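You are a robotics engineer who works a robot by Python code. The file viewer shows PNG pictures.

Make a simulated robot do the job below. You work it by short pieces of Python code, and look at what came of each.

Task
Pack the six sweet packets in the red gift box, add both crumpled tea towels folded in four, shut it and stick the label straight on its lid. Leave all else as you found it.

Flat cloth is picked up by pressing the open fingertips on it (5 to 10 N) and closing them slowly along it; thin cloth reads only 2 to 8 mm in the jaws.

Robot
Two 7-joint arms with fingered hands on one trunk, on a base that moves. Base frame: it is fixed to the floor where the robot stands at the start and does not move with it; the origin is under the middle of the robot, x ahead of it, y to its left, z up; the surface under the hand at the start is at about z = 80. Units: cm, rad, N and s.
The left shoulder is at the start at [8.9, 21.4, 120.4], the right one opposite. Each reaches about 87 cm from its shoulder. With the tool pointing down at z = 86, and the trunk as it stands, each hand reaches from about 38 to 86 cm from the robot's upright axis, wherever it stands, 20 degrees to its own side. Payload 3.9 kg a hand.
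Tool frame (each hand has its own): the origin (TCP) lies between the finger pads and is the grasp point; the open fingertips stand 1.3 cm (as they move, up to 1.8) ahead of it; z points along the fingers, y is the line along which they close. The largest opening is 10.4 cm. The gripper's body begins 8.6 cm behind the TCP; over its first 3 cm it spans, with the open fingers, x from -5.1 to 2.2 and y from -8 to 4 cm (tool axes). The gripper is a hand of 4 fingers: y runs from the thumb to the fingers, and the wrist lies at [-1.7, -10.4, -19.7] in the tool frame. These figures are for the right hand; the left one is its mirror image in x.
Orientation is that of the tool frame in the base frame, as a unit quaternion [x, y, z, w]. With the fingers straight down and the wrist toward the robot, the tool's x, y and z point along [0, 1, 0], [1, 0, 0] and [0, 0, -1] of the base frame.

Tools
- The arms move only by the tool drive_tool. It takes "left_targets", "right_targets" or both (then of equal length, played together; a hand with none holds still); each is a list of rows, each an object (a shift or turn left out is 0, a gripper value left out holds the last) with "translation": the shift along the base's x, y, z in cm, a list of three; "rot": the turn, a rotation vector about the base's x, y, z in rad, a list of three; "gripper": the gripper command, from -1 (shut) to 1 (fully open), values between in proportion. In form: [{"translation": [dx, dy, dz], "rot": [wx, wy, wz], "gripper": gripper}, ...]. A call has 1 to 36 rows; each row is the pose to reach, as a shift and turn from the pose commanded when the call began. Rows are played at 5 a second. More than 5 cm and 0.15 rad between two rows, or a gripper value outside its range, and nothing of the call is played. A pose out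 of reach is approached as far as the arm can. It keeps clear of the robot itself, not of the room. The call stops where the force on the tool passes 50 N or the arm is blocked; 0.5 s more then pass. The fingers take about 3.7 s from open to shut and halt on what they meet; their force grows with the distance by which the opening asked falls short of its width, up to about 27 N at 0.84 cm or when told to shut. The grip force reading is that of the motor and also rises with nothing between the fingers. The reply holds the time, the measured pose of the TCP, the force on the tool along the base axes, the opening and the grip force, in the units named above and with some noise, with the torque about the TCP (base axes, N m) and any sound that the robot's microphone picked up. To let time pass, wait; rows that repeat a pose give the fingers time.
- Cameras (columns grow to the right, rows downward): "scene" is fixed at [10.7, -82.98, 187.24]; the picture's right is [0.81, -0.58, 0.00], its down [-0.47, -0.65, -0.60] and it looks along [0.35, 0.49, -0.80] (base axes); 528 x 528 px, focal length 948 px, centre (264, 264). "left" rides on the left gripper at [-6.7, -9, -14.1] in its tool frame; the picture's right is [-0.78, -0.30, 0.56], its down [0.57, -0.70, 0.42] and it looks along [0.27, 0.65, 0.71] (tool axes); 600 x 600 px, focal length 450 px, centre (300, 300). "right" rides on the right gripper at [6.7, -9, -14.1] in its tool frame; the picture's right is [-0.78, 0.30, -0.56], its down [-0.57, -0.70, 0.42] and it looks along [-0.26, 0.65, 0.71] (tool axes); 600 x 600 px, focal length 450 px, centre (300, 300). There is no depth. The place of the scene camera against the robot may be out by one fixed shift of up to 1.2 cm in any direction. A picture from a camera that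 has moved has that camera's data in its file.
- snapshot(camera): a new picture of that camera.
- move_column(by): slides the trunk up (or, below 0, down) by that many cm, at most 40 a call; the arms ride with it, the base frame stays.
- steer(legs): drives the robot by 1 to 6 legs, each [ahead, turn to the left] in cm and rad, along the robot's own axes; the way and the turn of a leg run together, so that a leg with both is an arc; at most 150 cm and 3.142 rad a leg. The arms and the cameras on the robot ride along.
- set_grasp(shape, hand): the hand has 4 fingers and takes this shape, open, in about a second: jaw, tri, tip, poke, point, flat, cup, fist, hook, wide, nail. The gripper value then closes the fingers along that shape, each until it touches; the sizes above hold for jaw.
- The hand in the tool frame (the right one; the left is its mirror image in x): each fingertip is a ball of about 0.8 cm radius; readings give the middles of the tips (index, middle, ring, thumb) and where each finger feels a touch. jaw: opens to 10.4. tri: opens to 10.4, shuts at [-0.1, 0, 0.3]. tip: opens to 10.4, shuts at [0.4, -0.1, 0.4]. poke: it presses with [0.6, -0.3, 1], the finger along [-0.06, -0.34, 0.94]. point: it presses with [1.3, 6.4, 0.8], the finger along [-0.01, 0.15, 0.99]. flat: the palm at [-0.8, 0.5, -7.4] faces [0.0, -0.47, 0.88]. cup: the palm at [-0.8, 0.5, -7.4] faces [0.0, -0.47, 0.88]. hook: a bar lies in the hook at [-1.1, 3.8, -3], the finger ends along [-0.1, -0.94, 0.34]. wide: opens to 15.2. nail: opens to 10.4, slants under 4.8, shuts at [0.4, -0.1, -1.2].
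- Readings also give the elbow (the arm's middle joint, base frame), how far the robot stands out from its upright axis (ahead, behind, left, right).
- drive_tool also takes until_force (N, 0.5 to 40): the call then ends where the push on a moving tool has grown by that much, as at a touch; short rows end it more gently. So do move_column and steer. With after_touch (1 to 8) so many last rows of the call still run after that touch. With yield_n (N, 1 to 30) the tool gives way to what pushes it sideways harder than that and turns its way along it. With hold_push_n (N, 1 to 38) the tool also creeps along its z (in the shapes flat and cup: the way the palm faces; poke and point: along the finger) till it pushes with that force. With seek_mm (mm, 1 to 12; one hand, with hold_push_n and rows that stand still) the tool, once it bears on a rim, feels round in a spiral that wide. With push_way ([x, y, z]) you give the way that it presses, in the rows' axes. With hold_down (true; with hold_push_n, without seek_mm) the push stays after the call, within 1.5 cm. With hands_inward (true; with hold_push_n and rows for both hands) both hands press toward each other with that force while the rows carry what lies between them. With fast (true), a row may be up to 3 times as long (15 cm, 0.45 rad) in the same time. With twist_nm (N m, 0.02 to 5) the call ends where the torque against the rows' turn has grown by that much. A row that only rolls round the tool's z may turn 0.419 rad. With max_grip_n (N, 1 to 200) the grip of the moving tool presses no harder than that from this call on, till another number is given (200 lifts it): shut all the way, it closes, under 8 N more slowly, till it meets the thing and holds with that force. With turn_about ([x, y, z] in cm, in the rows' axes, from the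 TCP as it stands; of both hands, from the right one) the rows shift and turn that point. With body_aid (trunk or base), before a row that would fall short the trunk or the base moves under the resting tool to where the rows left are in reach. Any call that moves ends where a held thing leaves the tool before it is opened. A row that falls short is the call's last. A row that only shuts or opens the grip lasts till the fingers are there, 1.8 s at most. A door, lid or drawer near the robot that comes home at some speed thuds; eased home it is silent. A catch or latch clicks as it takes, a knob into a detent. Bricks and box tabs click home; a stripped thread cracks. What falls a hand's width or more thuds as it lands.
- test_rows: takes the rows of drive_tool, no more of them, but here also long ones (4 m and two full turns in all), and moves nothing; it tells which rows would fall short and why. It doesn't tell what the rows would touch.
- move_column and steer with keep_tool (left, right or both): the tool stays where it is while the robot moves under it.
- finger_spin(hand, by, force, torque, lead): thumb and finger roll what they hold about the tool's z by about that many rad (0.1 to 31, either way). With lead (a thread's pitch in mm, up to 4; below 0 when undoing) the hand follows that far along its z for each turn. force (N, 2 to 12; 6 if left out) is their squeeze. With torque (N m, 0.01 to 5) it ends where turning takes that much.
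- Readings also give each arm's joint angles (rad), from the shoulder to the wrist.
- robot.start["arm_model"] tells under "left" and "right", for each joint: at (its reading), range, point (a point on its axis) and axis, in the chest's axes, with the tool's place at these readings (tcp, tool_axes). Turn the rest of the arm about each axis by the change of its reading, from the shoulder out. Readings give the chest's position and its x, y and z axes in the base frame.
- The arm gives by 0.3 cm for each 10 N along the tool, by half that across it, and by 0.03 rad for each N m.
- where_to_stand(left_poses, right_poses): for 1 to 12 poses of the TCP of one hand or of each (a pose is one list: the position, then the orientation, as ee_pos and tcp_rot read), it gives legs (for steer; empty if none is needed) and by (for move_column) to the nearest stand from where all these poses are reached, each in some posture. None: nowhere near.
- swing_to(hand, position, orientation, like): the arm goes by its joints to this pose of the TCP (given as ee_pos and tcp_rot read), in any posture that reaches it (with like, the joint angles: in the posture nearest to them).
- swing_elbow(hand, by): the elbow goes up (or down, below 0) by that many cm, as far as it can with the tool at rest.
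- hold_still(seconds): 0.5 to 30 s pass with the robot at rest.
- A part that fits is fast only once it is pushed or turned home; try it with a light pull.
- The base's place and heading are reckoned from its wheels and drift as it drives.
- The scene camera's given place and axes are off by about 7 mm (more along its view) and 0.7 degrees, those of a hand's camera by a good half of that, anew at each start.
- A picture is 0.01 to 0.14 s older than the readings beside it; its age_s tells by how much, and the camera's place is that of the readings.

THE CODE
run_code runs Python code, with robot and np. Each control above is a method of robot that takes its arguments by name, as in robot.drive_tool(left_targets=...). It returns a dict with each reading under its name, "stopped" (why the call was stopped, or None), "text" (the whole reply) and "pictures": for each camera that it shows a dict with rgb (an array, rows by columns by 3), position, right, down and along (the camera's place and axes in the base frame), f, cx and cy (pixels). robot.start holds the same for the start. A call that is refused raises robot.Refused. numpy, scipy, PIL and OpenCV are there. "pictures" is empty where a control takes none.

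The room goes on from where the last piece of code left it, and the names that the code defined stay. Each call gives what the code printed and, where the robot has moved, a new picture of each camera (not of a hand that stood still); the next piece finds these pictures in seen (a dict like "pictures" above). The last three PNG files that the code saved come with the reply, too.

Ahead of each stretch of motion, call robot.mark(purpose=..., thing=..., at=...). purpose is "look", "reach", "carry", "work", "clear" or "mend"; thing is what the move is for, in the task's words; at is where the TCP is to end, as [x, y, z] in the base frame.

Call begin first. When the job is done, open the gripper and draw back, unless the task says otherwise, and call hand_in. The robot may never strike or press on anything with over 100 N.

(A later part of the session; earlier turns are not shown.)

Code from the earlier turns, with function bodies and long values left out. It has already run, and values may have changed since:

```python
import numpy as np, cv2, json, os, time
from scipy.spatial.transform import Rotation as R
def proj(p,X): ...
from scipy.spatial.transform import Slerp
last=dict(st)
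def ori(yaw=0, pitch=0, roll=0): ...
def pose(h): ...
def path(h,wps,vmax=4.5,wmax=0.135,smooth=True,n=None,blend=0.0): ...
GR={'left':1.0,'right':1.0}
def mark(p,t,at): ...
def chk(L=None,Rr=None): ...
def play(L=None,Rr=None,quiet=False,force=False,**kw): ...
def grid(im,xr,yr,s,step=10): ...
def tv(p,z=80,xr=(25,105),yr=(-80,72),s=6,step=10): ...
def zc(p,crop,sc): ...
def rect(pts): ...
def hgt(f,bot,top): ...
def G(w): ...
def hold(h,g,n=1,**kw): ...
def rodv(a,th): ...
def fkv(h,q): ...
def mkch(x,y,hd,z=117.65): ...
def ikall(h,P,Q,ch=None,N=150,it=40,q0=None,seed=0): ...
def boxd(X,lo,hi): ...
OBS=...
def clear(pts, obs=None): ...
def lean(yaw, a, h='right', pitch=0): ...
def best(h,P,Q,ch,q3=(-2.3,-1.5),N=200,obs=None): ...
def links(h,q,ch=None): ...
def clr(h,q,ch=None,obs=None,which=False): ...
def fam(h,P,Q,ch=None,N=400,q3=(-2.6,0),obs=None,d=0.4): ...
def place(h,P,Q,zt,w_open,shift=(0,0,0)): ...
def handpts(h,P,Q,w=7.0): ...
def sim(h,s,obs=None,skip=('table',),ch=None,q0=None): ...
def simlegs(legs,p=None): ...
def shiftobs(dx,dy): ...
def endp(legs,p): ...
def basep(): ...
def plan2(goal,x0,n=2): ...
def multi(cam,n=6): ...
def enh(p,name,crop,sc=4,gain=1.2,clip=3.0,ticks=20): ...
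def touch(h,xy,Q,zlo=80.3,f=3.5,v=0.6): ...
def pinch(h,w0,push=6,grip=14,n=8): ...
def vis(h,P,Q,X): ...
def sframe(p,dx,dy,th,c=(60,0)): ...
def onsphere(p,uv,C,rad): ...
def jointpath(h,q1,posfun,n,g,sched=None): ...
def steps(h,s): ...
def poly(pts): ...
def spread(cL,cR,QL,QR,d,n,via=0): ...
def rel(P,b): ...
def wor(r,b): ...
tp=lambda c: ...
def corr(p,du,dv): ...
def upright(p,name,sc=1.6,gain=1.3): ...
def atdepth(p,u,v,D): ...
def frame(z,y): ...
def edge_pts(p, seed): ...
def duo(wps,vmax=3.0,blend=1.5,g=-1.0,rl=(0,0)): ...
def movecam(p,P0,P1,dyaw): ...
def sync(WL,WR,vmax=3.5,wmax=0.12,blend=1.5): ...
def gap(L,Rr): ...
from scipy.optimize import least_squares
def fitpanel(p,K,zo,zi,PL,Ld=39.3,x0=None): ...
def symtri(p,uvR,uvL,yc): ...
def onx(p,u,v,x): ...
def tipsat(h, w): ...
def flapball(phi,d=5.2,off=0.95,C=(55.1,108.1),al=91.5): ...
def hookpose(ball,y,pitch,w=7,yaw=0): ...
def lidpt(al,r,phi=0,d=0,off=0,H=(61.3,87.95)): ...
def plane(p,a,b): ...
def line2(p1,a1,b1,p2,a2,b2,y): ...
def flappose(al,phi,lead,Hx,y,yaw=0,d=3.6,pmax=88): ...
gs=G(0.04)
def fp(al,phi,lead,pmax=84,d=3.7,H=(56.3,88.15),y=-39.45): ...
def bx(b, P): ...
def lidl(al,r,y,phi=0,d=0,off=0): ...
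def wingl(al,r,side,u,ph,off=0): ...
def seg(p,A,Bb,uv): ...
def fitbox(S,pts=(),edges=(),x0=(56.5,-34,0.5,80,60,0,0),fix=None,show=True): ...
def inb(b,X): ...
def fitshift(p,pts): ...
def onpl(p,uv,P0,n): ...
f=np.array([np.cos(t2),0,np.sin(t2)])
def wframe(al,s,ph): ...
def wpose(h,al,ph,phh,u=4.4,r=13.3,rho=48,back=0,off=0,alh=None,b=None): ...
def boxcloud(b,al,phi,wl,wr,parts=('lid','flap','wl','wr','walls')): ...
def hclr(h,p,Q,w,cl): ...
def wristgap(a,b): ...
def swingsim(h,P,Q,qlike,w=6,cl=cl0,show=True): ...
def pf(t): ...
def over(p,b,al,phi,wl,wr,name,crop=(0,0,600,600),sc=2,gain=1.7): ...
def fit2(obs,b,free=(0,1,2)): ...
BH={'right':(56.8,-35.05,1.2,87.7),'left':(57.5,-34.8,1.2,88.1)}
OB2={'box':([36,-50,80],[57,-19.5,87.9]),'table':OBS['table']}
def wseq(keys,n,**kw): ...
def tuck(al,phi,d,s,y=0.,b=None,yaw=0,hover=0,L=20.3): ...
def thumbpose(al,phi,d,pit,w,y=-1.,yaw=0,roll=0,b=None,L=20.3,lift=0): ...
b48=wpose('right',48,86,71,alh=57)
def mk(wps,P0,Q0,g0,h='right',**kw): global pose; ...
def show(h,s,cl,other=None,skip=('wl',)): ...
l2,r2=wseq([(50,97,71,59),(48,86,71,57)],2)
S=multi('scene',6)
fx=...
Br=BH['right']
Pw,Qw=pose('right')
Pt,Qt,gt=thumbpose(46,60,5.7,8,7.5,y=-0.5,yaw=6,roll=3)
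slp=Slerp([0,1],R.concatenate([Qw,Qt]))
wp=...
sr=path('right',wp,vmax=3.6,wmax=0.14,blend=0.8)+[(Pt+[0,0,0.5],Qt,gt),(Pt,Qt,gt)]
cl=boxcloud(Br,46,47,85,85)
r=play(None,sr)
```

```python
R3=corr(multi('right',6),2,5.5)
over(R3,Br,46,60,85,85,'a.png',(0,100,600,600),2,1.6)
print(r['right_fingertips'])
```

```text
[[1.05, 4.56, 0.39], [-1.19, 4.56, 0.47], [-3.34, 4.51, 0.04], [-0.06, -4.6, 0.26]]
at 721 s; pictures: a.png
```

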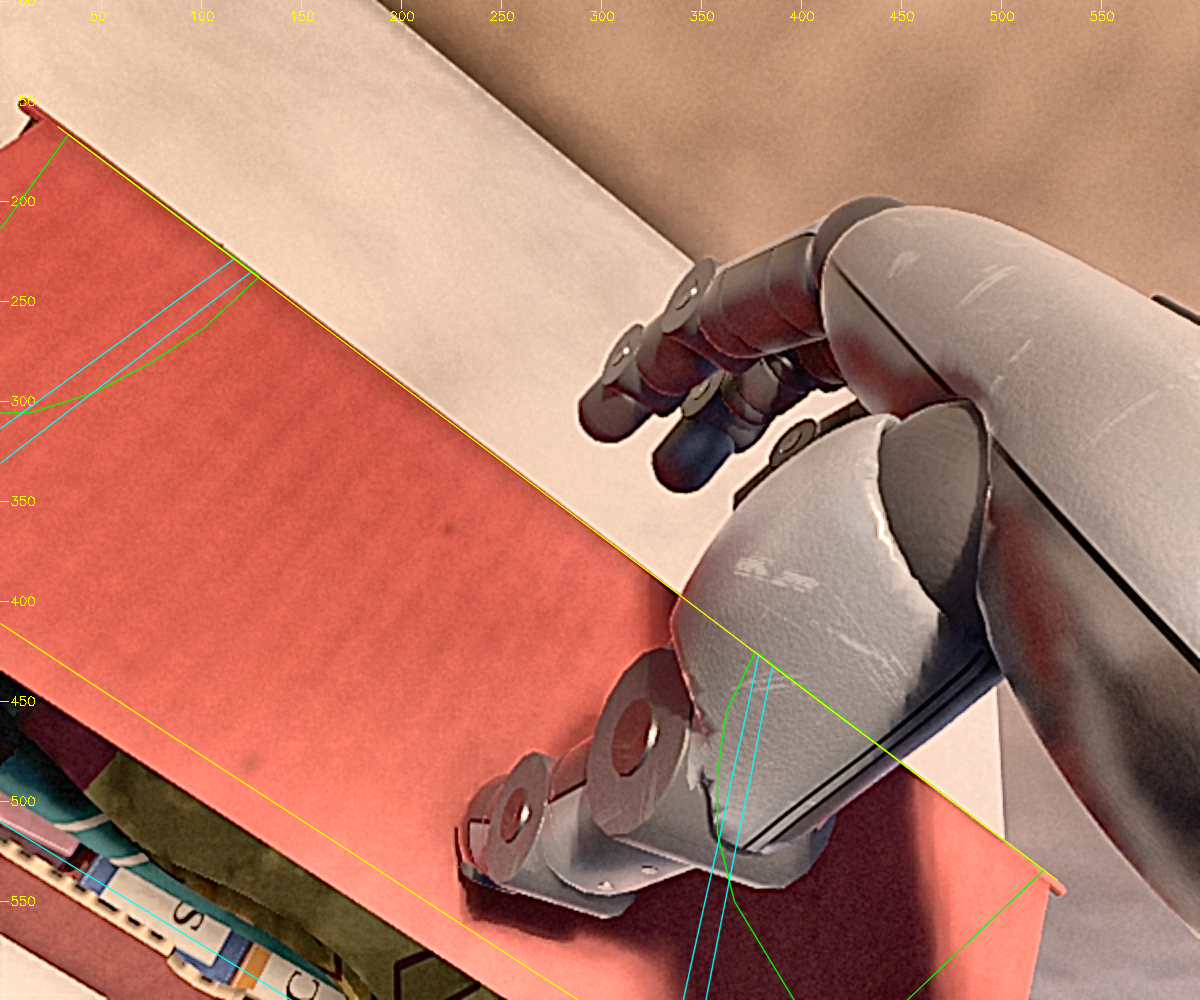

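```python
def lined(p,A,B,uv):
    a=proj(p,A);b=proj(p,B);d=(b-a)/np.linalg.norm(b-a);return d[0]*(uv[1]-a[1])-d[1]*(uv[0]-a[0])
Pn,Qn=pose('right');Tb=np.array(r['right_ee_pos'])+R.from_quat(r['right_tcp_rot']).apply([-0.06,-4.6,0.26])
for hw in (13.4,13.6,13.8):
    def f(x):
        b=(x[0],x[1],x[3],x[2]);al=45.9;phi=x[4];fl=x[5];e=[]
        e+=list(proj(R3,bx(b,lidl(al,20.3,hw,off=0.1)))-(10,151))+list(proj(R3,bx(b,lidl(al,20.3,-hw,off=0.1)))-(531,544))
        for uv in [(0,435),(120,516),(248,600)]: e.append(lined(R3,bx(b,lidl(al,20.3,8,phi,fl,0.15)),bx(b,lidl(al,20.3,-2,phi,fl,0.15)),uv))
        for uv in [(0,522),(50,553),(125,600)]: e.append(lined(R3,bx(b,np.array([-20.1,8,-0.25])),bx(b,np.array([-20.1,-2,-0.25])),uv))
        X=inb(b,Tb)+[0,0,88.15-b[3]];c=lidl(al,20.3,0);t2=np.radians(180-al+phi);n=np.array([np.sin(t2),0,-np.cos(t2)])
        e.append(10*((X-c)@n-0.92));f.d=(X-c)@np.array([np.cos(t2),0,np.sin(t2)])
        return e
    s=least_squares(f,[57,-35,88,1,60,7.4]);print(hw,s.x.round(2),s.fun.round(1),round(f.d,2))
```

```text
13.4 [ 56.67 -34.89  88.07   0.83  65.87   7.45] [-1.1 -0.1 -0.2  2.7 -2.1  0.7  1.6  0.8  0.9  1.6 -0. ] 5.13
13.6 [ 56.76 -34.95  87.89   0.9   63.66   7.48] [-3.   0.7  0.5  4.4 -2.3  0.7  1.8  1.9  2.1  2.9  0. ] 5.19
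13.8 [ 56.86 -35.01  87.71   0.97  61.48   7.53] [-4.9  1.6  1.1  6.  -2.5  0.7  2.   3.   3.3  4.2 -0. ] 5.27
at 721 s; pictures: none, as the robot has not moved
```

```python
BH['right']=(56.7,-34.9,0.9,88.0);Br=BH['right'];Bl=BH['left']
Pw,Qw=pose('left');print(inb(Bl,Pw))
Qlab=ori(2,58,0);slp=Slerp([0,1],R.concatenate([Qw,Qlab]));print(np.degrees((Qw*Qlab.inv()).magnitude()))
wp=[(Pw+[-7.2,0.2,0.3],Qw,G(3.5)),(bx(Bl,[-20,21,8]),slp(0.15),G(3.5)),(bx(Bl,[-18.5,28,9.5]),slp(0.4),G(3.5))]
sl=mk(wp,Pw,Qw,G(3.5),h='left',vmax=3.6,wmax=0.14,blend=0.8)
show('left',sl,boxcloud(Bl,46,66,86,86),(*pose('right'),GR['right']),skip=('wr',))
print(chk(L=sl)[0])
```

```text
[-12.97  13.78   6.62]
77.73857725718878
[-14.8  13.9   6.7] 1 [ 0.07  0.68 -0.95  2.04 -1.1  -1.45  2.95] {'lid': 4.0, 'flap': 3.2, 'wl': 1.5, 'walls': 4.3} 8.5 [5.]
[-17.9  14.1   6.8] 1 [ 0.01  0.71 -0.99  2.11 -1.16 -1.49  2.96] {'lid': 6.0, 'flap': 4.1, 'wl': 1.5, 'walls': 5.9} 10.1 [7.]
[-19.8  15.6   7.1] 1 [-0.05  0.78 -0.99  2.18 -1.18 -1.5   2.96] {'lid': 7.6, 'flap': 4.8, 'wl': 2.5, 'walls': 6.1} 11.1 [8.]
[-20.1  18.5   7.6] 1 [-0.09  0.92 -0.94  2.23 -1.16 -1.46  2.94] {'lid': 9.0, 'flap': 5.9, 'wl': 3.3, 'walls': 6.4} 12.2 [9.]
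[-19.8  21.5   8.1] 1 [-0.13  1.07 -0.88  2.27 -1.13 -1.42  2.94] {'lid': 10.5, 'flap': 7.5, 'wl': 5.4, 'walls': 7.8} 13.4 [9.]
[-19.3  24.2   8.6] 1 [-0.17  1.22 -0.82  2.29 -1.1  -1.38  2.94] {'lid': 11.9, 'flap': 9.6, 'wl': 7.8, 'walls': 9.8} 14.8 [10.]
[-18.8  26.8   9.2] 1 [-0.2   1.37 -0.76  2.3  -1.07 -1.34  2.95] {'lid': 13.6, 'flap': 11.8, 'wl': 10.4, 'walls': 12.1} 16.3 [10.]
[-18.5  28.    9.4] 1 [-0.22  1.44 -0.73  2.3  -1.06 -1.32  2.96] {'lid': 14.5, 'flap': 12.9, 'wl': 11.7, 'walls': 13.2} 17.1 [10.]
True
at 721 s; pictures: scene
```

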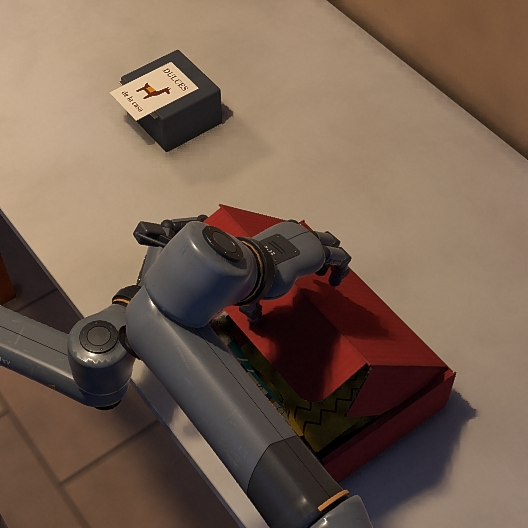

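```python
Sc=sframe(S,-5.6,0,-0.3)
enh(S,'a.png',(95,35,245,165),6,1.3,1.5,10)
for nm,P,Q in [('pinch',(50.5,15,86.9),ori(2,57,0)),('place',(42.5,-35,90.3),ori(1,57,0))]:
    qq,m,pts=ikall('left',P,Q,N=500)
    c=clr('left',qq,obs={'t':OBS['table']})
    o=[i for i in np.argsort(pts[:,3,2]) if m[i]>0.1 and pts[i,3,2]<118]
    print(nm)
    for i in o[::max(1,len(o)//24)]: print('  ',qq[i].round(2),pts[i,3].round(0),c[i].round(1))
```

```text
pinch
   [ 0.07  0.06  0.81  1.73  1.39 -0.74 -1.28] [ 4. -9. 89.] 4.7
   [ 0.    0.14  0.71  1.72  1.47 -0.65 -1.26] [ 2. -7. 89.] 4.7
   [ 0.17  0.03  0.94  1.34 -1.48  0.83  1.35] [  6. -10.  90.] -1.3
   [-0.05  0.2   0.65  1.72  1.53 -0.57 -1.25] [ 0. -5. 90.] 4.7
   [ 0.23 -0.01  1.03  1.34 -1.57  0.89  1.35] [  8. -11.  90.] -1.3
   [ 0.26 -0.07  1.05  1.73  1.24 -0.95 -1.35] [  8. -13.  90.] 4.7
   [ 0.32 -0.1   1.12  1.73  1.2  -1.   -1.37] [ 10. -14.  91.] 4.7
   [ 0.38 -0.12  1.18  1.72  1.17 -1.05 -1.39] [ 11. -15.  91.] 4.7
   [-0.14  0.41  0.31  1.41 -0.56  0.4   0.98] [-2. -1. 92.] -0.5
   [-0.17  0.42  0.47  1.71  1.8  -0.36 -1.3 ] [-3.  0. 92.] 4.7
   [-0.17  0.48  0.23  1.45 -0.33  0.34  0.82] [-3.  1. 92.] 0.1
   [ 0.53 -0.15  1.36  1.72  1.07 -1.17 -1.45] [ 14. -16.  93.] 4.7
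   [ 0.58 -0.16  1.42  1.72  1.04 -1.21 -1.48] [ 16. -17.  94.] 4.7
   [-0.22  0.6   0.11  1.54  0.18  0.26  0.45] [-4.  4. 94.] 2.0
   [-0.25  0.69  0.06  1.62  0.57  0.23  0.13] [-5.  6. 96.] 3.8
   [ 0.76 -0.15  1.63  1.7   0.92 -1.33 -1.56] [ 19. -17.  96.] 4.7
   [-0.26  0.75  0.04  1.65  0.79  0.24 -0.03] [-5.  7. 97.] 4.7
   [ 0.85 -0.1   1.96  1.39 -2.24  1.39  1.17] [ 21. -16.  98.] -1.0
   [-0.28  0.86 -0.01  1.69  1.12  0.28 -0.27] [-5.  9. 99.] 4.7
   [ 0.98 -0.08  1.89  1.68  0.75 -1.48 -1.69] [ 23. -17. 101.] 4.7
   [-0.24  1.03  0.02  1.39 -2.53 -0.41 -2.7 ] [ -3.  12. 103.] 4.6
   [ 1.16  0.04  2.12  1.64  0.56 -1.6  -1.84] [ 27. -15. 105.] 4.7
   [-0.23  1.21 -0.28  1.71  1.59  0.55 -0.43] [ -2.  14. 107.] 4.7
   [-0.17  1.32 -0.43  1.71  1.68  0.65 -0.41] [ -0.  15. 109.] 4.7
   [ 1.35  0.27  2.4   1.57  0.26 -1.7  -2.08] [ 29. -11. 112.] 4.7
   [ 0.44  1.57 -1.27  1.73  1.92  0.98 -0.32] [  6.  15. 116.] 4.7
place
   [-0.18  0.17 -0.77  1.82 -1.66 -0.77  1.64] [ -4. -10.  89.] 2.7
   [-0.16  0.2  -0.79  1.82 -1.63 -0.81  1.64] [-3. -9. 89.] 2.7
   [-0.11  0.25 -0.83  1.82 -1.58 -0.86  1.63] [-2. -8. 89.] 2.7
   [-0.27  0.13 -0.71  2.19  1.82  0.7  -2.02] [ -7. -11.  89.] 8.3
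   [-0.11  0.29 -0.79  2.2   1.89  0.9  -1.95] [-2. -7. 89.] 8.3
   [-0.33  0.01 -0.64  1.82 -1.89 -0.58  1.71] [ -8. -15.  90.] 2.8
   [-0.34 -0.01 -0.63  1.82 -1.91 -0.56  1.72] [ -8. -15.  90.] 2.8
   [-0.36 -0.04 -0.61  1.82 -1.96 -0.53  1.74] [ -9. -16.  90.] 2.8
   [-0.42 -0.05 -0.64  2.19  1.74  0.48 -2.09] [-10. -17.  90.] 8.3
   [ 0.05  0.43 -0.89  2.2   1.97  1.08 -1.88] [ 3. -3. 91.] 8.3
   [ 0.09  0.46 -0.91  2.2   1.99  1.12 -1.86] [ 4. -2. 91.] 8.3
   [ 0.16  0.47 -1.07  1.84 -1.32 -1.17  1.68] [ 6. -3. 91.] 2.8
   [ 0.15  0.5  -0.95  2.2   2.02  1.18 -1.83] [ 6. -2. 92.] 8.3
   [ 0.25  0.52 -1.15  1.85 -1.25 -1.26  1.71] [ 8. -2. 93.] 2.8
   [ 0.37  0.57 -1.27  1.86 -1.16 -1.36  1.75] [11. -1. 94.] 2.8
   [ 0.48  0.61 -1.37  1.87 -1.08 -1.46  1.8 ] [14. -0. 96.] 2.9
   [ 0.53  0.63 -1.42  1.87 -1.04 -1.5   1.82] [15. -0. 97.] 2.9
   [ 0.53  0.66 -1.23  2.2   2.21  1.51 -1.66] [16.  1. 98.] 8.3
   [ 0.65  0.68 -1.32  2.19  2.27  1.6  -1.59] [ 18.   1. 100.] 8.3
   [ 0.74  0.66 -1.62  1.89 -0.9  -1.64  1.92] [ 20.  -0. 101.] 3.1
   [ 0.84  0.66 -1.71  1.9  -0.82 -1.71  1.98] [ 22.  -1. 102.] 3.2
   [ 0.84  0.69 -1.47  2.18  2.38  1.72 -1.49] [ 22.  -0. 103.] 8.3
   [ 0.96  0.66 -1.83  1.92 -0.73 -1.78  2.06] [ 24.  -2. 105.] 3.4
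   [ 1.08  0.64 -1.94  1.93 -0.62 -1.84  2.15] [ 26.  -3. 107.] 3.7
   [ 1.2   0.6  -2.05  1.95 -0.51 -1.91  2.25] [ 27.  -5. 110.] 4.0
at 721 s; pictures: a.png
```

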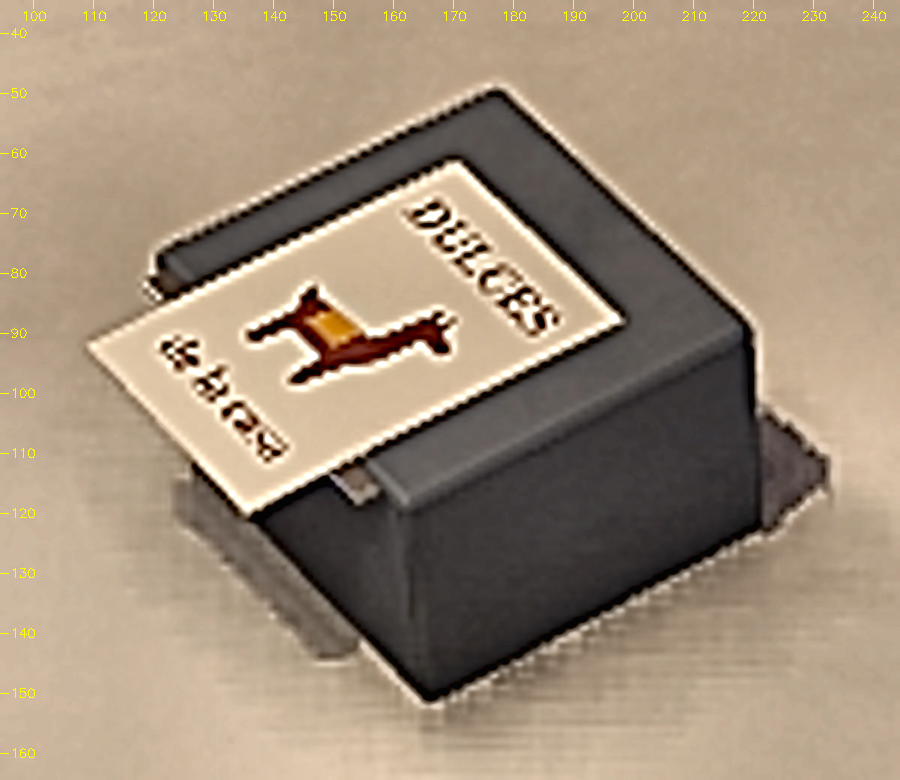

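```python
Qwait=ori(12,42,0);slp=Slerp([0,1],R.concatenate([Qw,Qwait]));print(np.degrees((Qw*Qwait.inv()).magnitude()))
wp=[(Pw+[-7.2,0.2,0.3],Qw,G(3.5)),(bx(Bl,[-19.5,21,7.5]),slp(0.2),G(3.5)),(bx(Bl,[-16,31,8.5]),Qwait,G(3.5))]
sl=mk(wp,Pw,Qw,G(3.5),h='left',vmax=3.6,wmax=0.14,blend=0.8)
show('left',sl,boxcloud(Bl,46,66,86,86),(*pose('right'),GR['right']),skip=('wr',))
print(chk(L=sl)[0])
```

```text
77.7539623433025
[-14.9  13.9   6.7] 1 [ 0.07  0.68 -0.95  2.04 -1.11 -1.46  2.95] {'lid': 4.0, 'flap': 3.2, 'wl': 1.5, 'walls': 4.4} 8.6 [5.]
[-18.2  14.2   6.9] 1 [-0.    0.71 -0.99  2.12 -1.16 -1.49  2.96] {'lid': 6.2, 'flap': 4.2, 'wl': 1.7, 'walls': 6.0} 10.2 [7.]
[-19.8  16.    7.1] 1 [-0.06  0.81 -0.98  2.2  -1.16 -1.49  2.93] {'lid': 7.8, 'flap': 5.0, 'wl': 2.5, 'walls': 5.9} 11.1 [9.]
[-19.7  19.2   7.3] 1 [-0.1   0.97 -0.92  2.27 -1.1  -1.44  2.87] {'lid': 9.3, 'flap': 6.6, 'wl': 3.6, 'walls': 6.2} 11.9 [9.]
[-19.3  21.5   7.5] 1 [-0.12  1.1  -0.87  2.31 -1.03 -1.39  2.81] {'lid': 10.6, 'flap': 8.0, 'wl': 5.4, 'walls': 7.3} 12.7 [10.]
[-18.8  22.9   7.6] 1 [-0.13  1.2  -0.84  2.34 -0.98 -1.36  2.72] {'lid': 11.3, 'flap': 8.9, 'wl': 6.7, 'walls': 8.2} 13.1 [11.]
[-18.4  24.2   7.8] 1 [-0.13  1.29 -0.81  2.36 -0.92 -1.33  2.64] {'lid': 11.9, 'flap': 9.9, 'wl': 8.0, 'walls': 9.2} 13.6 [11.]
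[-18.   25.4   7.9] 1 [-0.13  1.39 -0.78  2.38 -0.86 -1.3   2.56] {'lid': 12.6, 'flap': 10.6, 'wl': 9.4, 'walls': 10.4} 14.2 [12.]
[-17.5  26.7   8. ] 1 [-0.13  1.48 -0.75  2.39 -0.8  -1.26  2.49] {'lid': 13.4, 'flap': 10.6, 'wl': 10.8, 'walls': 11.6} 14.9 [13.]
[-17.1  27.9   8.1] 1 [-0.12  1.57 -0.73  2.4  -0.74 -1.22  2.42] {'lid': 14.2, 'flap': 10.7, 'wl': 12.2, 'walls': 13.0} 15.7 [14.]
[-16.6  29.2   8.3] 1 [-0.11  1.67 -0.71  2.41 -0.68 -1.18  2.34] {'lid': 14.9, 'flap': 11.0, 'wl': 13.5, 'walls': 14.4} 16.6 [15.]
[-16.2  30.4   8.4] 1 [-0.1   1.75 -0.7   2.4  -0.63 -1.14  2.27] {'lid': 15.3, 'flap': 11.4, 'wl': 14.1, 'walls': 15.7} 17.5 [15.]
[-16.   31.    8.4] 1 [-0.1   1.78 -0.7   2.4  -0.61 -1.12  2.23] {'lid': 15.5, 'flap': 11.7, 'wl': 14.2, 'walls': 15.7} 18.0 [16.]
True
at 721 s; pictures: scene
```

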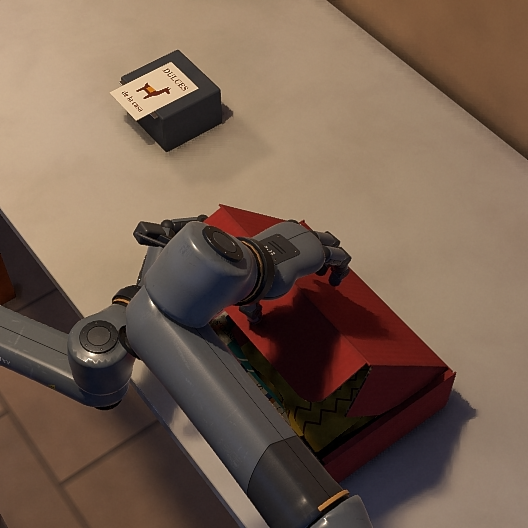

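```python
mark('clear','left wing of the gift box lid',sl[-1][0])
r=play([(Pw,Qw,G(3.5))]+sl,None);print(r['left_joint angles'],r['left_elbow'],r['right_contact_force'],r.get('right_touch'))
```

```text
t=725.8 stopped=None
  L p=[41.53, -4.36, 96.46] F=[0.8, -1.3, -0.1] w=3.49 gf=0.0
  extra: {'right_touch': [None, None, None, [-0.54, -4.79, 1.13]], "left joints allow a turn about the tool's z of": [1.396, -2.094]}
[-0.086, 1.772, -0.705, 2.402, -0.606, -1.124, 2.204] [1.69, 15.6, 121.51] [-1.7, 0.1, 0.7] [None, None, None, [-0.54, -4.79, 1.13]]
at 726 s; pictures: scene, left
```

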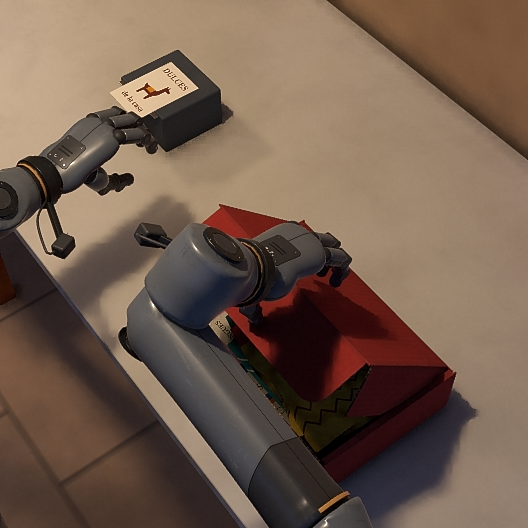

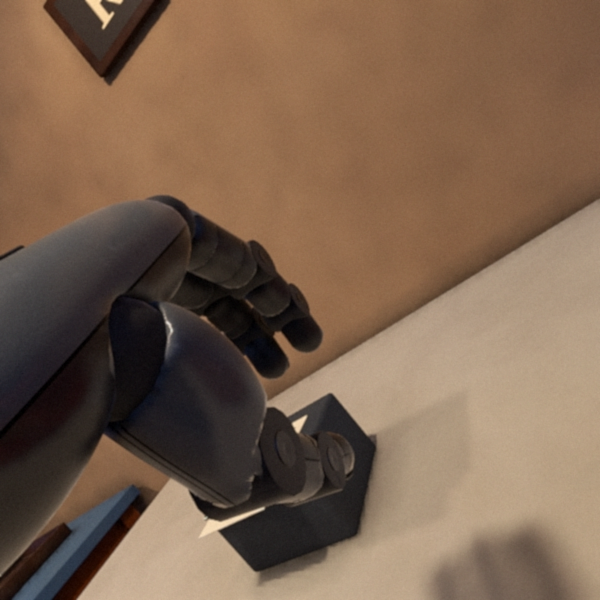

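```python
R3=corr(multi('right',6),2,5.5)
over(R3,Br,46,65,85,85,'a.png',(0,100,600,600),1,1.6)
def tuck2(al,phi,d,s,y=-0.8,yaw=5,roll=2,hover=0.,b=None,L=20.3):
    b=b or BH['right']
    T=lidl(al,L,y,phi,d,0.92);F=lidl(al,L-s,y,0,0,0.92+hover)
    v=F-T;D=np.linalg.norm(v);pit=np.degrees(np.arctan2(v[2],v[0]))-1.2
    w=D/np.cos(np.radians(yaw))-1.65
    return thumbpose(al,phi,d,pit,w,y=y,yaw=yaw,roll=roll,b=b,L=L),pit,w
Pn,Qn=pose('right');Tb=Pn+Qn.apply([0,-4.55,0.24]);print(inb(Br,Tb)+[0,0,0.15],lidl(46,20.3,0,65,5.15,0.92))
for k in [(38,74,5.05,4.3),(32,84,4.9,4.8),(26,99,4.7,4.8),(23,108,4.55,4.7),(17,103,4.55,4.7)]:
    (P,Q,g),pit,w=tuck2(*k);print(k,P.round(2),round(pit,1),round(w,2),'tip',lidl(k[0],20.3,0,k[1],7.45,0.15).round(2))
```

```text
[-19.25  -1.05  13.77] [-19.27   0.    13.8 ]
(38, 74, 5.05, 4.3) [ 40.3  -35.6   98.55] 0.8 6.97 tip [-22.11   0.     8.24]
(32, 84, 4.9, 4.8) [ 39.81 -35.62  96.35] 9.3 6.82 tip [-21.92   0.     4.98]
(26, 99, 4.7, 4.8) [ 39.58 -35.68  94.26] 21.7 5.95 tip [-20.57   0.     1.82]
(23, 108, 4.55, 4.7) [ 39.58 -35.73  93.31] 28.8 5.3 tip [-19.48   0.     0.52]
(17, 103, 4.55, 4.7) [ 38.92 -35.74  91.54] 32.4 5.58 tip [-20.08   0.    -1.49]
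at 726 s; pictures: a.png
```

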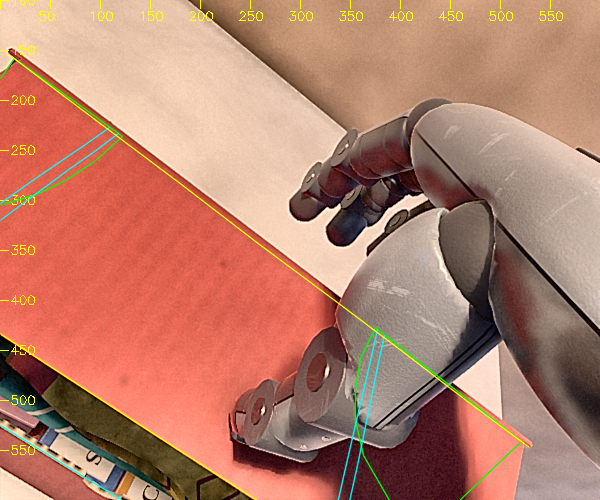

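```python
wp=[thumbpose(39,73,5.05,8,7.2,y=-1.0,yaw=5.5,roll=2.5),tuck2(32,84,4.9,4.8,y=-1)[0],tuck2(26.5,99,4.7,4.8,y=-1)[0],tuck2(23.7,108,4.55,4.7,y=-1)[0]]
sr=path('right',wp,vmax=1.1,wmax=0.07,blend=0.5)
print(len(sr));sim('right',sr,OB2,skip=('table','box')) if False else None
q=np.array(last['right_joint angles'])
for p,Q,g in sr[::3]+[sr[-1]]:
    qq,m,pts=ikall('right',p,Q,q0=q,it=30);q=qq[0];print(q.round(2),clr('right',q,obs=OB2).round(0))
mark('work','tuck flap of the gift box lid',sr[-1][0])
r=play(None,sr);print(r['right_joint angles'],r.get('right_touch'),r['right_torque'])
```

```text
12
[ 1.05  0.83 -1.06  2.33  0.58 -1.58  1.43] [24.]
[ 1.    0.83 -1.14  2.35  0.48 -1.58  1.47] [21.]
[ 0.95  0.83 -1.24  2.35  0.32 -1.55  1.52] [18.]
[ 0.88  0.84 -1.4   2.34 -0.07 -1.49  1.62] [15.]
[ 0.86  0.84 -1.47  2.31 -0.25 -1.47  1.68] [14.]
t=728.7 stopped=None
  R p=[39.46, -35.82, 93.61] F=[-3.8, 0.2, 2.1] w=5.92 gf=5.1
  extra: {'right_touch': [[1.07, 3.33, 0.87], [-1.12, 3.28, 0.77], None, [-0.05, -3.47, 0.8]], "right joints allow a turn about the tool's z of": [1.222, -3.491]}
[0.855, 0.838, -1.47, 2.313, -0.246, -1.47, 1.674] [[1.07, 3.33, 0.87], [-1.12, 3.28, 0.77], None, [-0.05, -3.47, 0.8]] [0.0, -0.04, -0.05]
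at 729 s; pictures: scene, right
```

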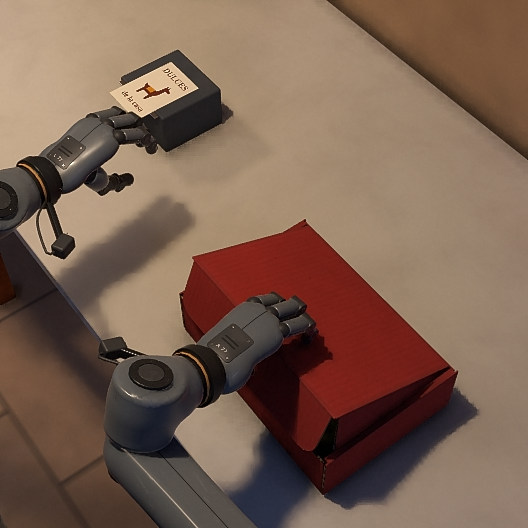

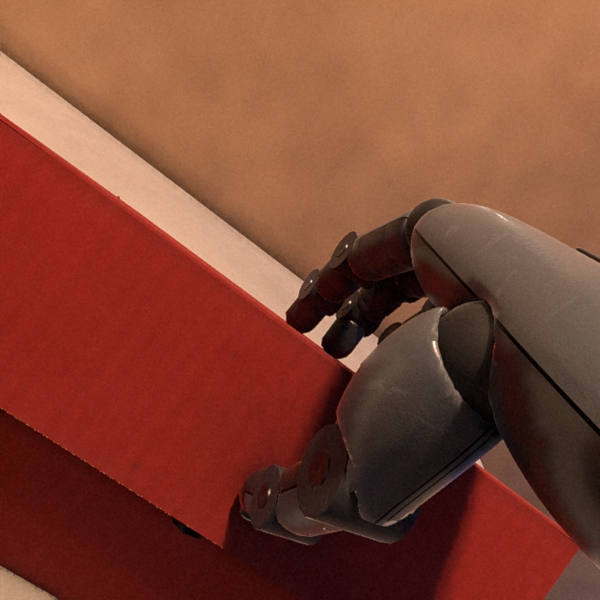

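```python
S=multi('scene',8);R3=corr(multi('right',8),2,5.5)
enh(S,'a.png',(270,370,400,510),7,2.2,3.0,10)
enh(S,'b.png',(165,235,265,365),7,2.0,3.0,10)
enh(R3,'c.png',(0,370,330,600),3,2.4,3.0,20)
print(r['right_fingertips'])
```

```text
[[0.98, 3.69, 0.42], [-1.06, 3.8, 0.4], [-3.4, 3.44, -0.02], [-0.11, -3.88, 0.33]]
at 729 s; pictures: a.png, b.png, c.png
```

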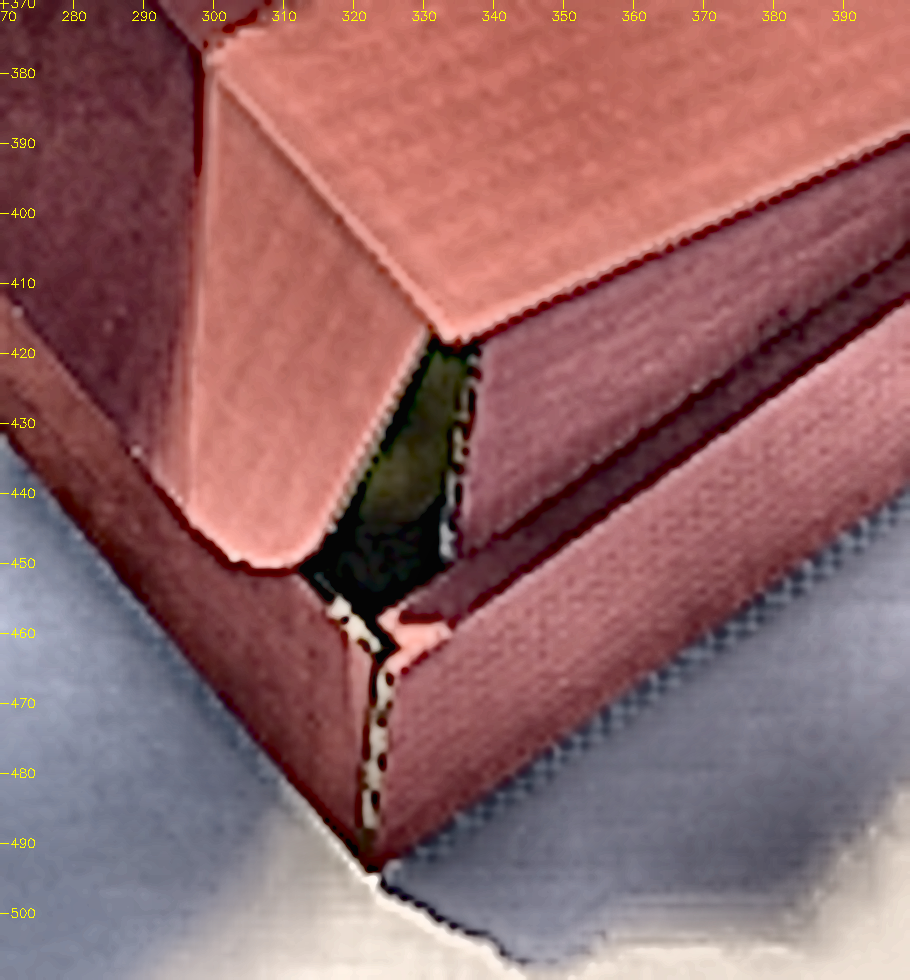

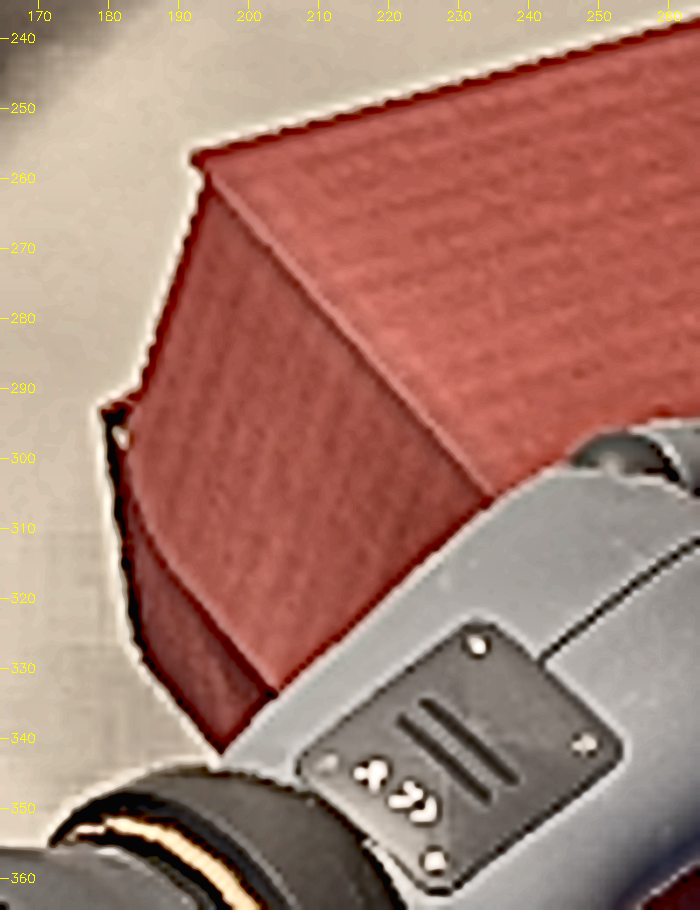

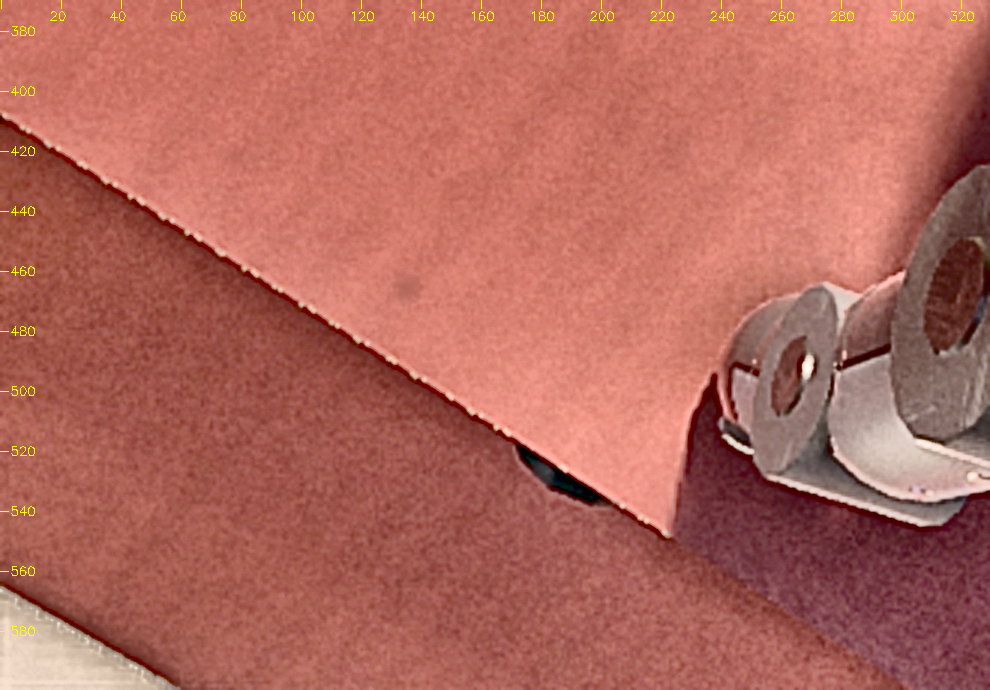

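```python
fx=fitbox(S,dict(BL=(304.5,219.5),BR=(458,371),FL=(179.5,292.5),FR=(325,464.5),FRb=(323,494),CL=(192,257),CR=(334.5,418)),[(188,315),(203,333),(272,414),(290,436)],(57.5,-34,1,24,98,86,86))
print('tip',lidl(fx[3],20.3,0,fx[4],7.45,0.15).round(2),lidl(fx[3],20.3,0).round(2))
Tb=np.array(r['right_ee_pos'])+R.from_quat(r['right_tcp_rot']).apply([-0.11,-3.88,0.33])
Fb=np.array(r['right_ee_pos'])+R.from_quat(r['right_tcp_rot']).apply([0,3.75,0.41])
Bn=(56.7+fx[0]-57.1,-34.9+fx[1]+34.1,fx[2]-0.2,88.0)
print(Bn,'T',inb(Bn,Tb)+[0,0,0.15],'F',inb(Bn,Fb)+[0,0,0.15])
over(R3,Bn,fx[3],fx[4],86,86,'a.png',(0,100,600,600),2,2.0)
over(sframe(S,-5.6,0,-0.3),fx[:3],fx[3],fx[4],86,86,'b.png',(270,370,400,510),7,2.0)
```

```text
Hx,Hy,yaw,alpha,phi,wl,wr [ 57.4 -34.4   1.1  22.   90.   86.   86. ] res [ 0.8  1.  -0.6  0.1  1.   2.1 -0.1 -1.1  0.1 -0.2  0.2  1.  -1.3 -1.6  0.2 -0.   0.2 -0.3]
tip [-21.75   0.     0.74] [-18.83   0.     7.59]
(np.float64(56.97134943346496), np.float64(-35.15020050598185), np.float64(0.9417999026189501), 88.0) T [-20.76  -0.79   3.49] F [-14.04  -0.04   7.02]
at 729 s; pictures: a.png, b.png
```

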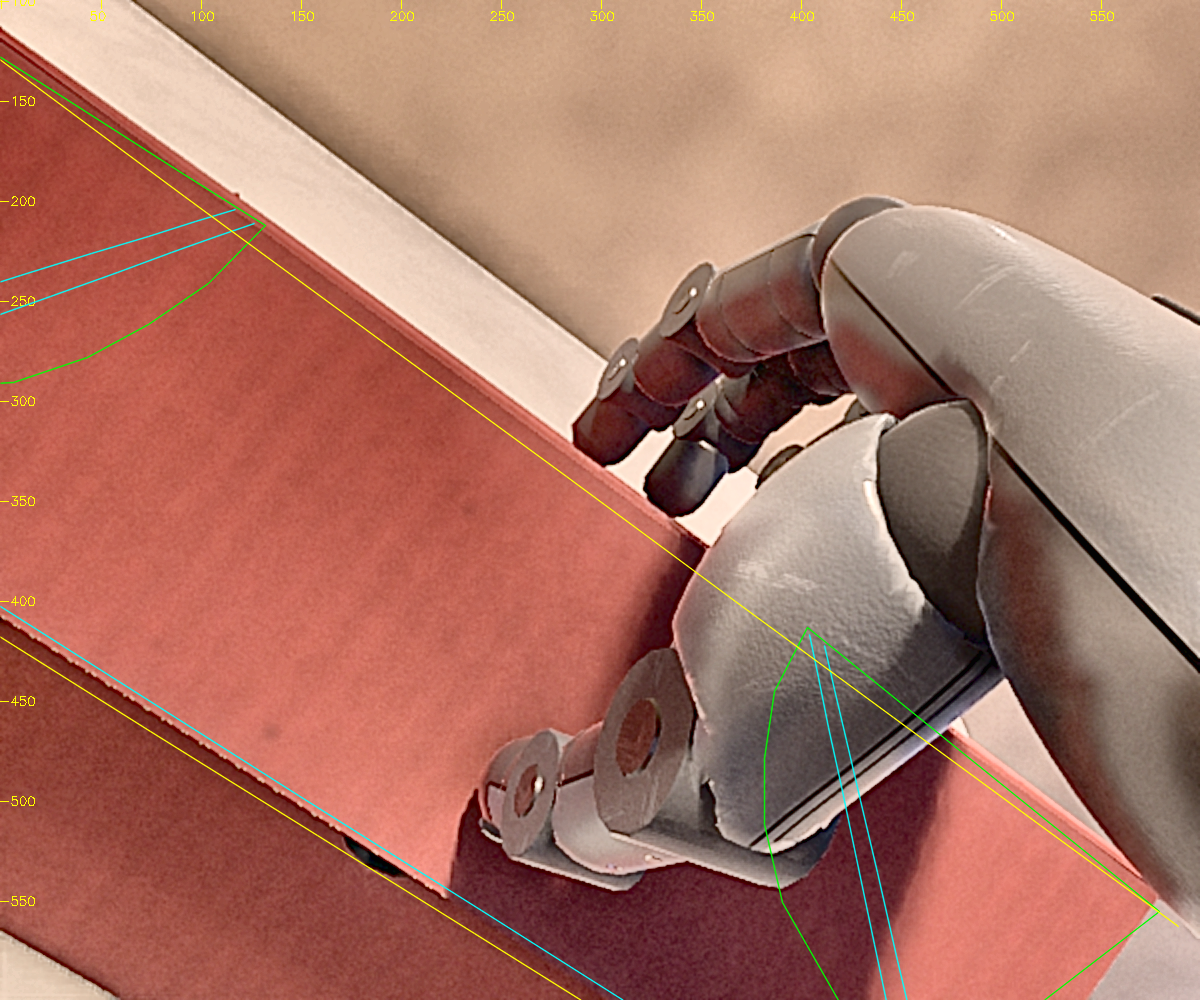

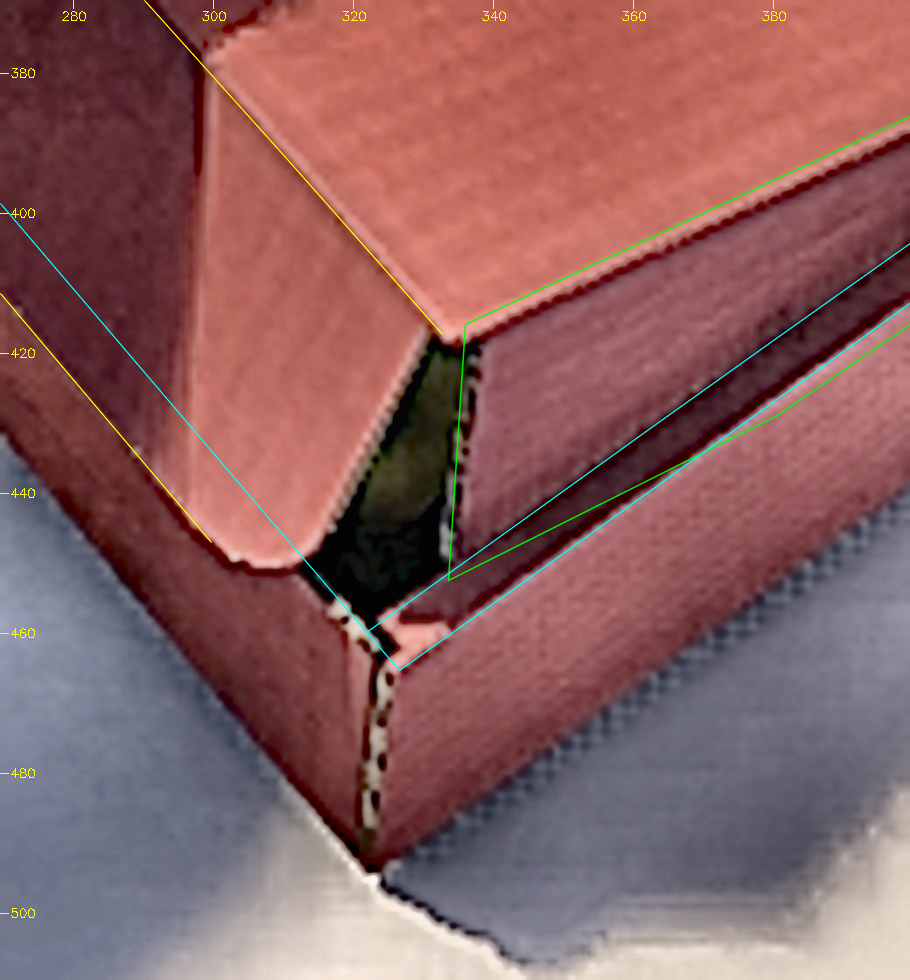

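```python
Pn,Qn=pose('right');wn=GR['right']
def delta_pose(s0,s1,extra=0.):
    # s=(al,phi,d,s): move the thumb and finger contacts as the model says, from the commanded pose
    def TF(al,phi,d,s): return lidl(al,20.3,0,phi,d,0.92),lidl(al,20.3-s,0,0,0,0.92)
    T0,F0=TF(*s0);T1,F1=TF(*s1);v0=F0-T0;v1=F1-T1
    dp=np.arctan2(v1[2],v1[0])-np.arctan2(v0[2],v0[0]);dD=np.linalg.norm(v1)-np.linalg.norm(v0)
    Rb=R.from_euler('z',1,degrees=True);dR=R.from_rotvec(-dp*Rb.apply([0,1,0]))
    P,Q=pose('right');C=P+Q.apply([0,0,0.35])+Rb.apply((T1+F1-T0-F0)/2);Q1=dR*Q
    w=(GR['right']+1)*5.2+dD-extra
    print('dpitch %.1f dD %.2f w %.2f'%(np.degrees(dp),dD,w),(C-Q1.apply([0,0,0.35])-P).round(2))
    return C-Q1.apply([0,0,0.35]),Q1,G(w)
w1=delta_pose((22,90,4.5,4.9),(23.5,109,4.3,4.8),0.15)
sr=path('right',[w1],n=5)
r=play(None,sr);print(r['right_joint angles'],r.get('right_touch'),r['right_torque'])
S=multi('scene',8);R3=corr(multi('right',8),2,5.5)
enh(S,'a.png',(270,370,400,510),7,2.2,3.0,10)
enh(R3,'c.png',(0,330,330,600),3,2.4,3.0,20)
```

```text
dpitch 6.6 dD -1.16 w 3.99 [0.75 0.01 0.23]
t=730.1 stopped=None
  R p=[40.35, -35.86, 93.77] F=[-3.6, 0.5, 0.7] w=5.44 gf=5.1
  extra: {'right_touch': [[0.96, 2.95, 0.72], [-1.16, 2.84, 0.87], [-3.2, 2.54, 0.47], [-0.16, -3.21, 0.84]], "right joints allow a turn about the tool's z of": [1.396, -3.491]}
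[0.841, 0.827, -1.508, 2.26, -0.405, -1.459, 1.71] [[0.96, 2.95, 0.72], [-1.16, 2.84, 0.87], [-3.2, 2.54, 0.47], [-0.16, -3.21, 0.84]] [0.04, -0.05, -0.11]
at 730 s; pictures: scene, right, a.png, c.png
```

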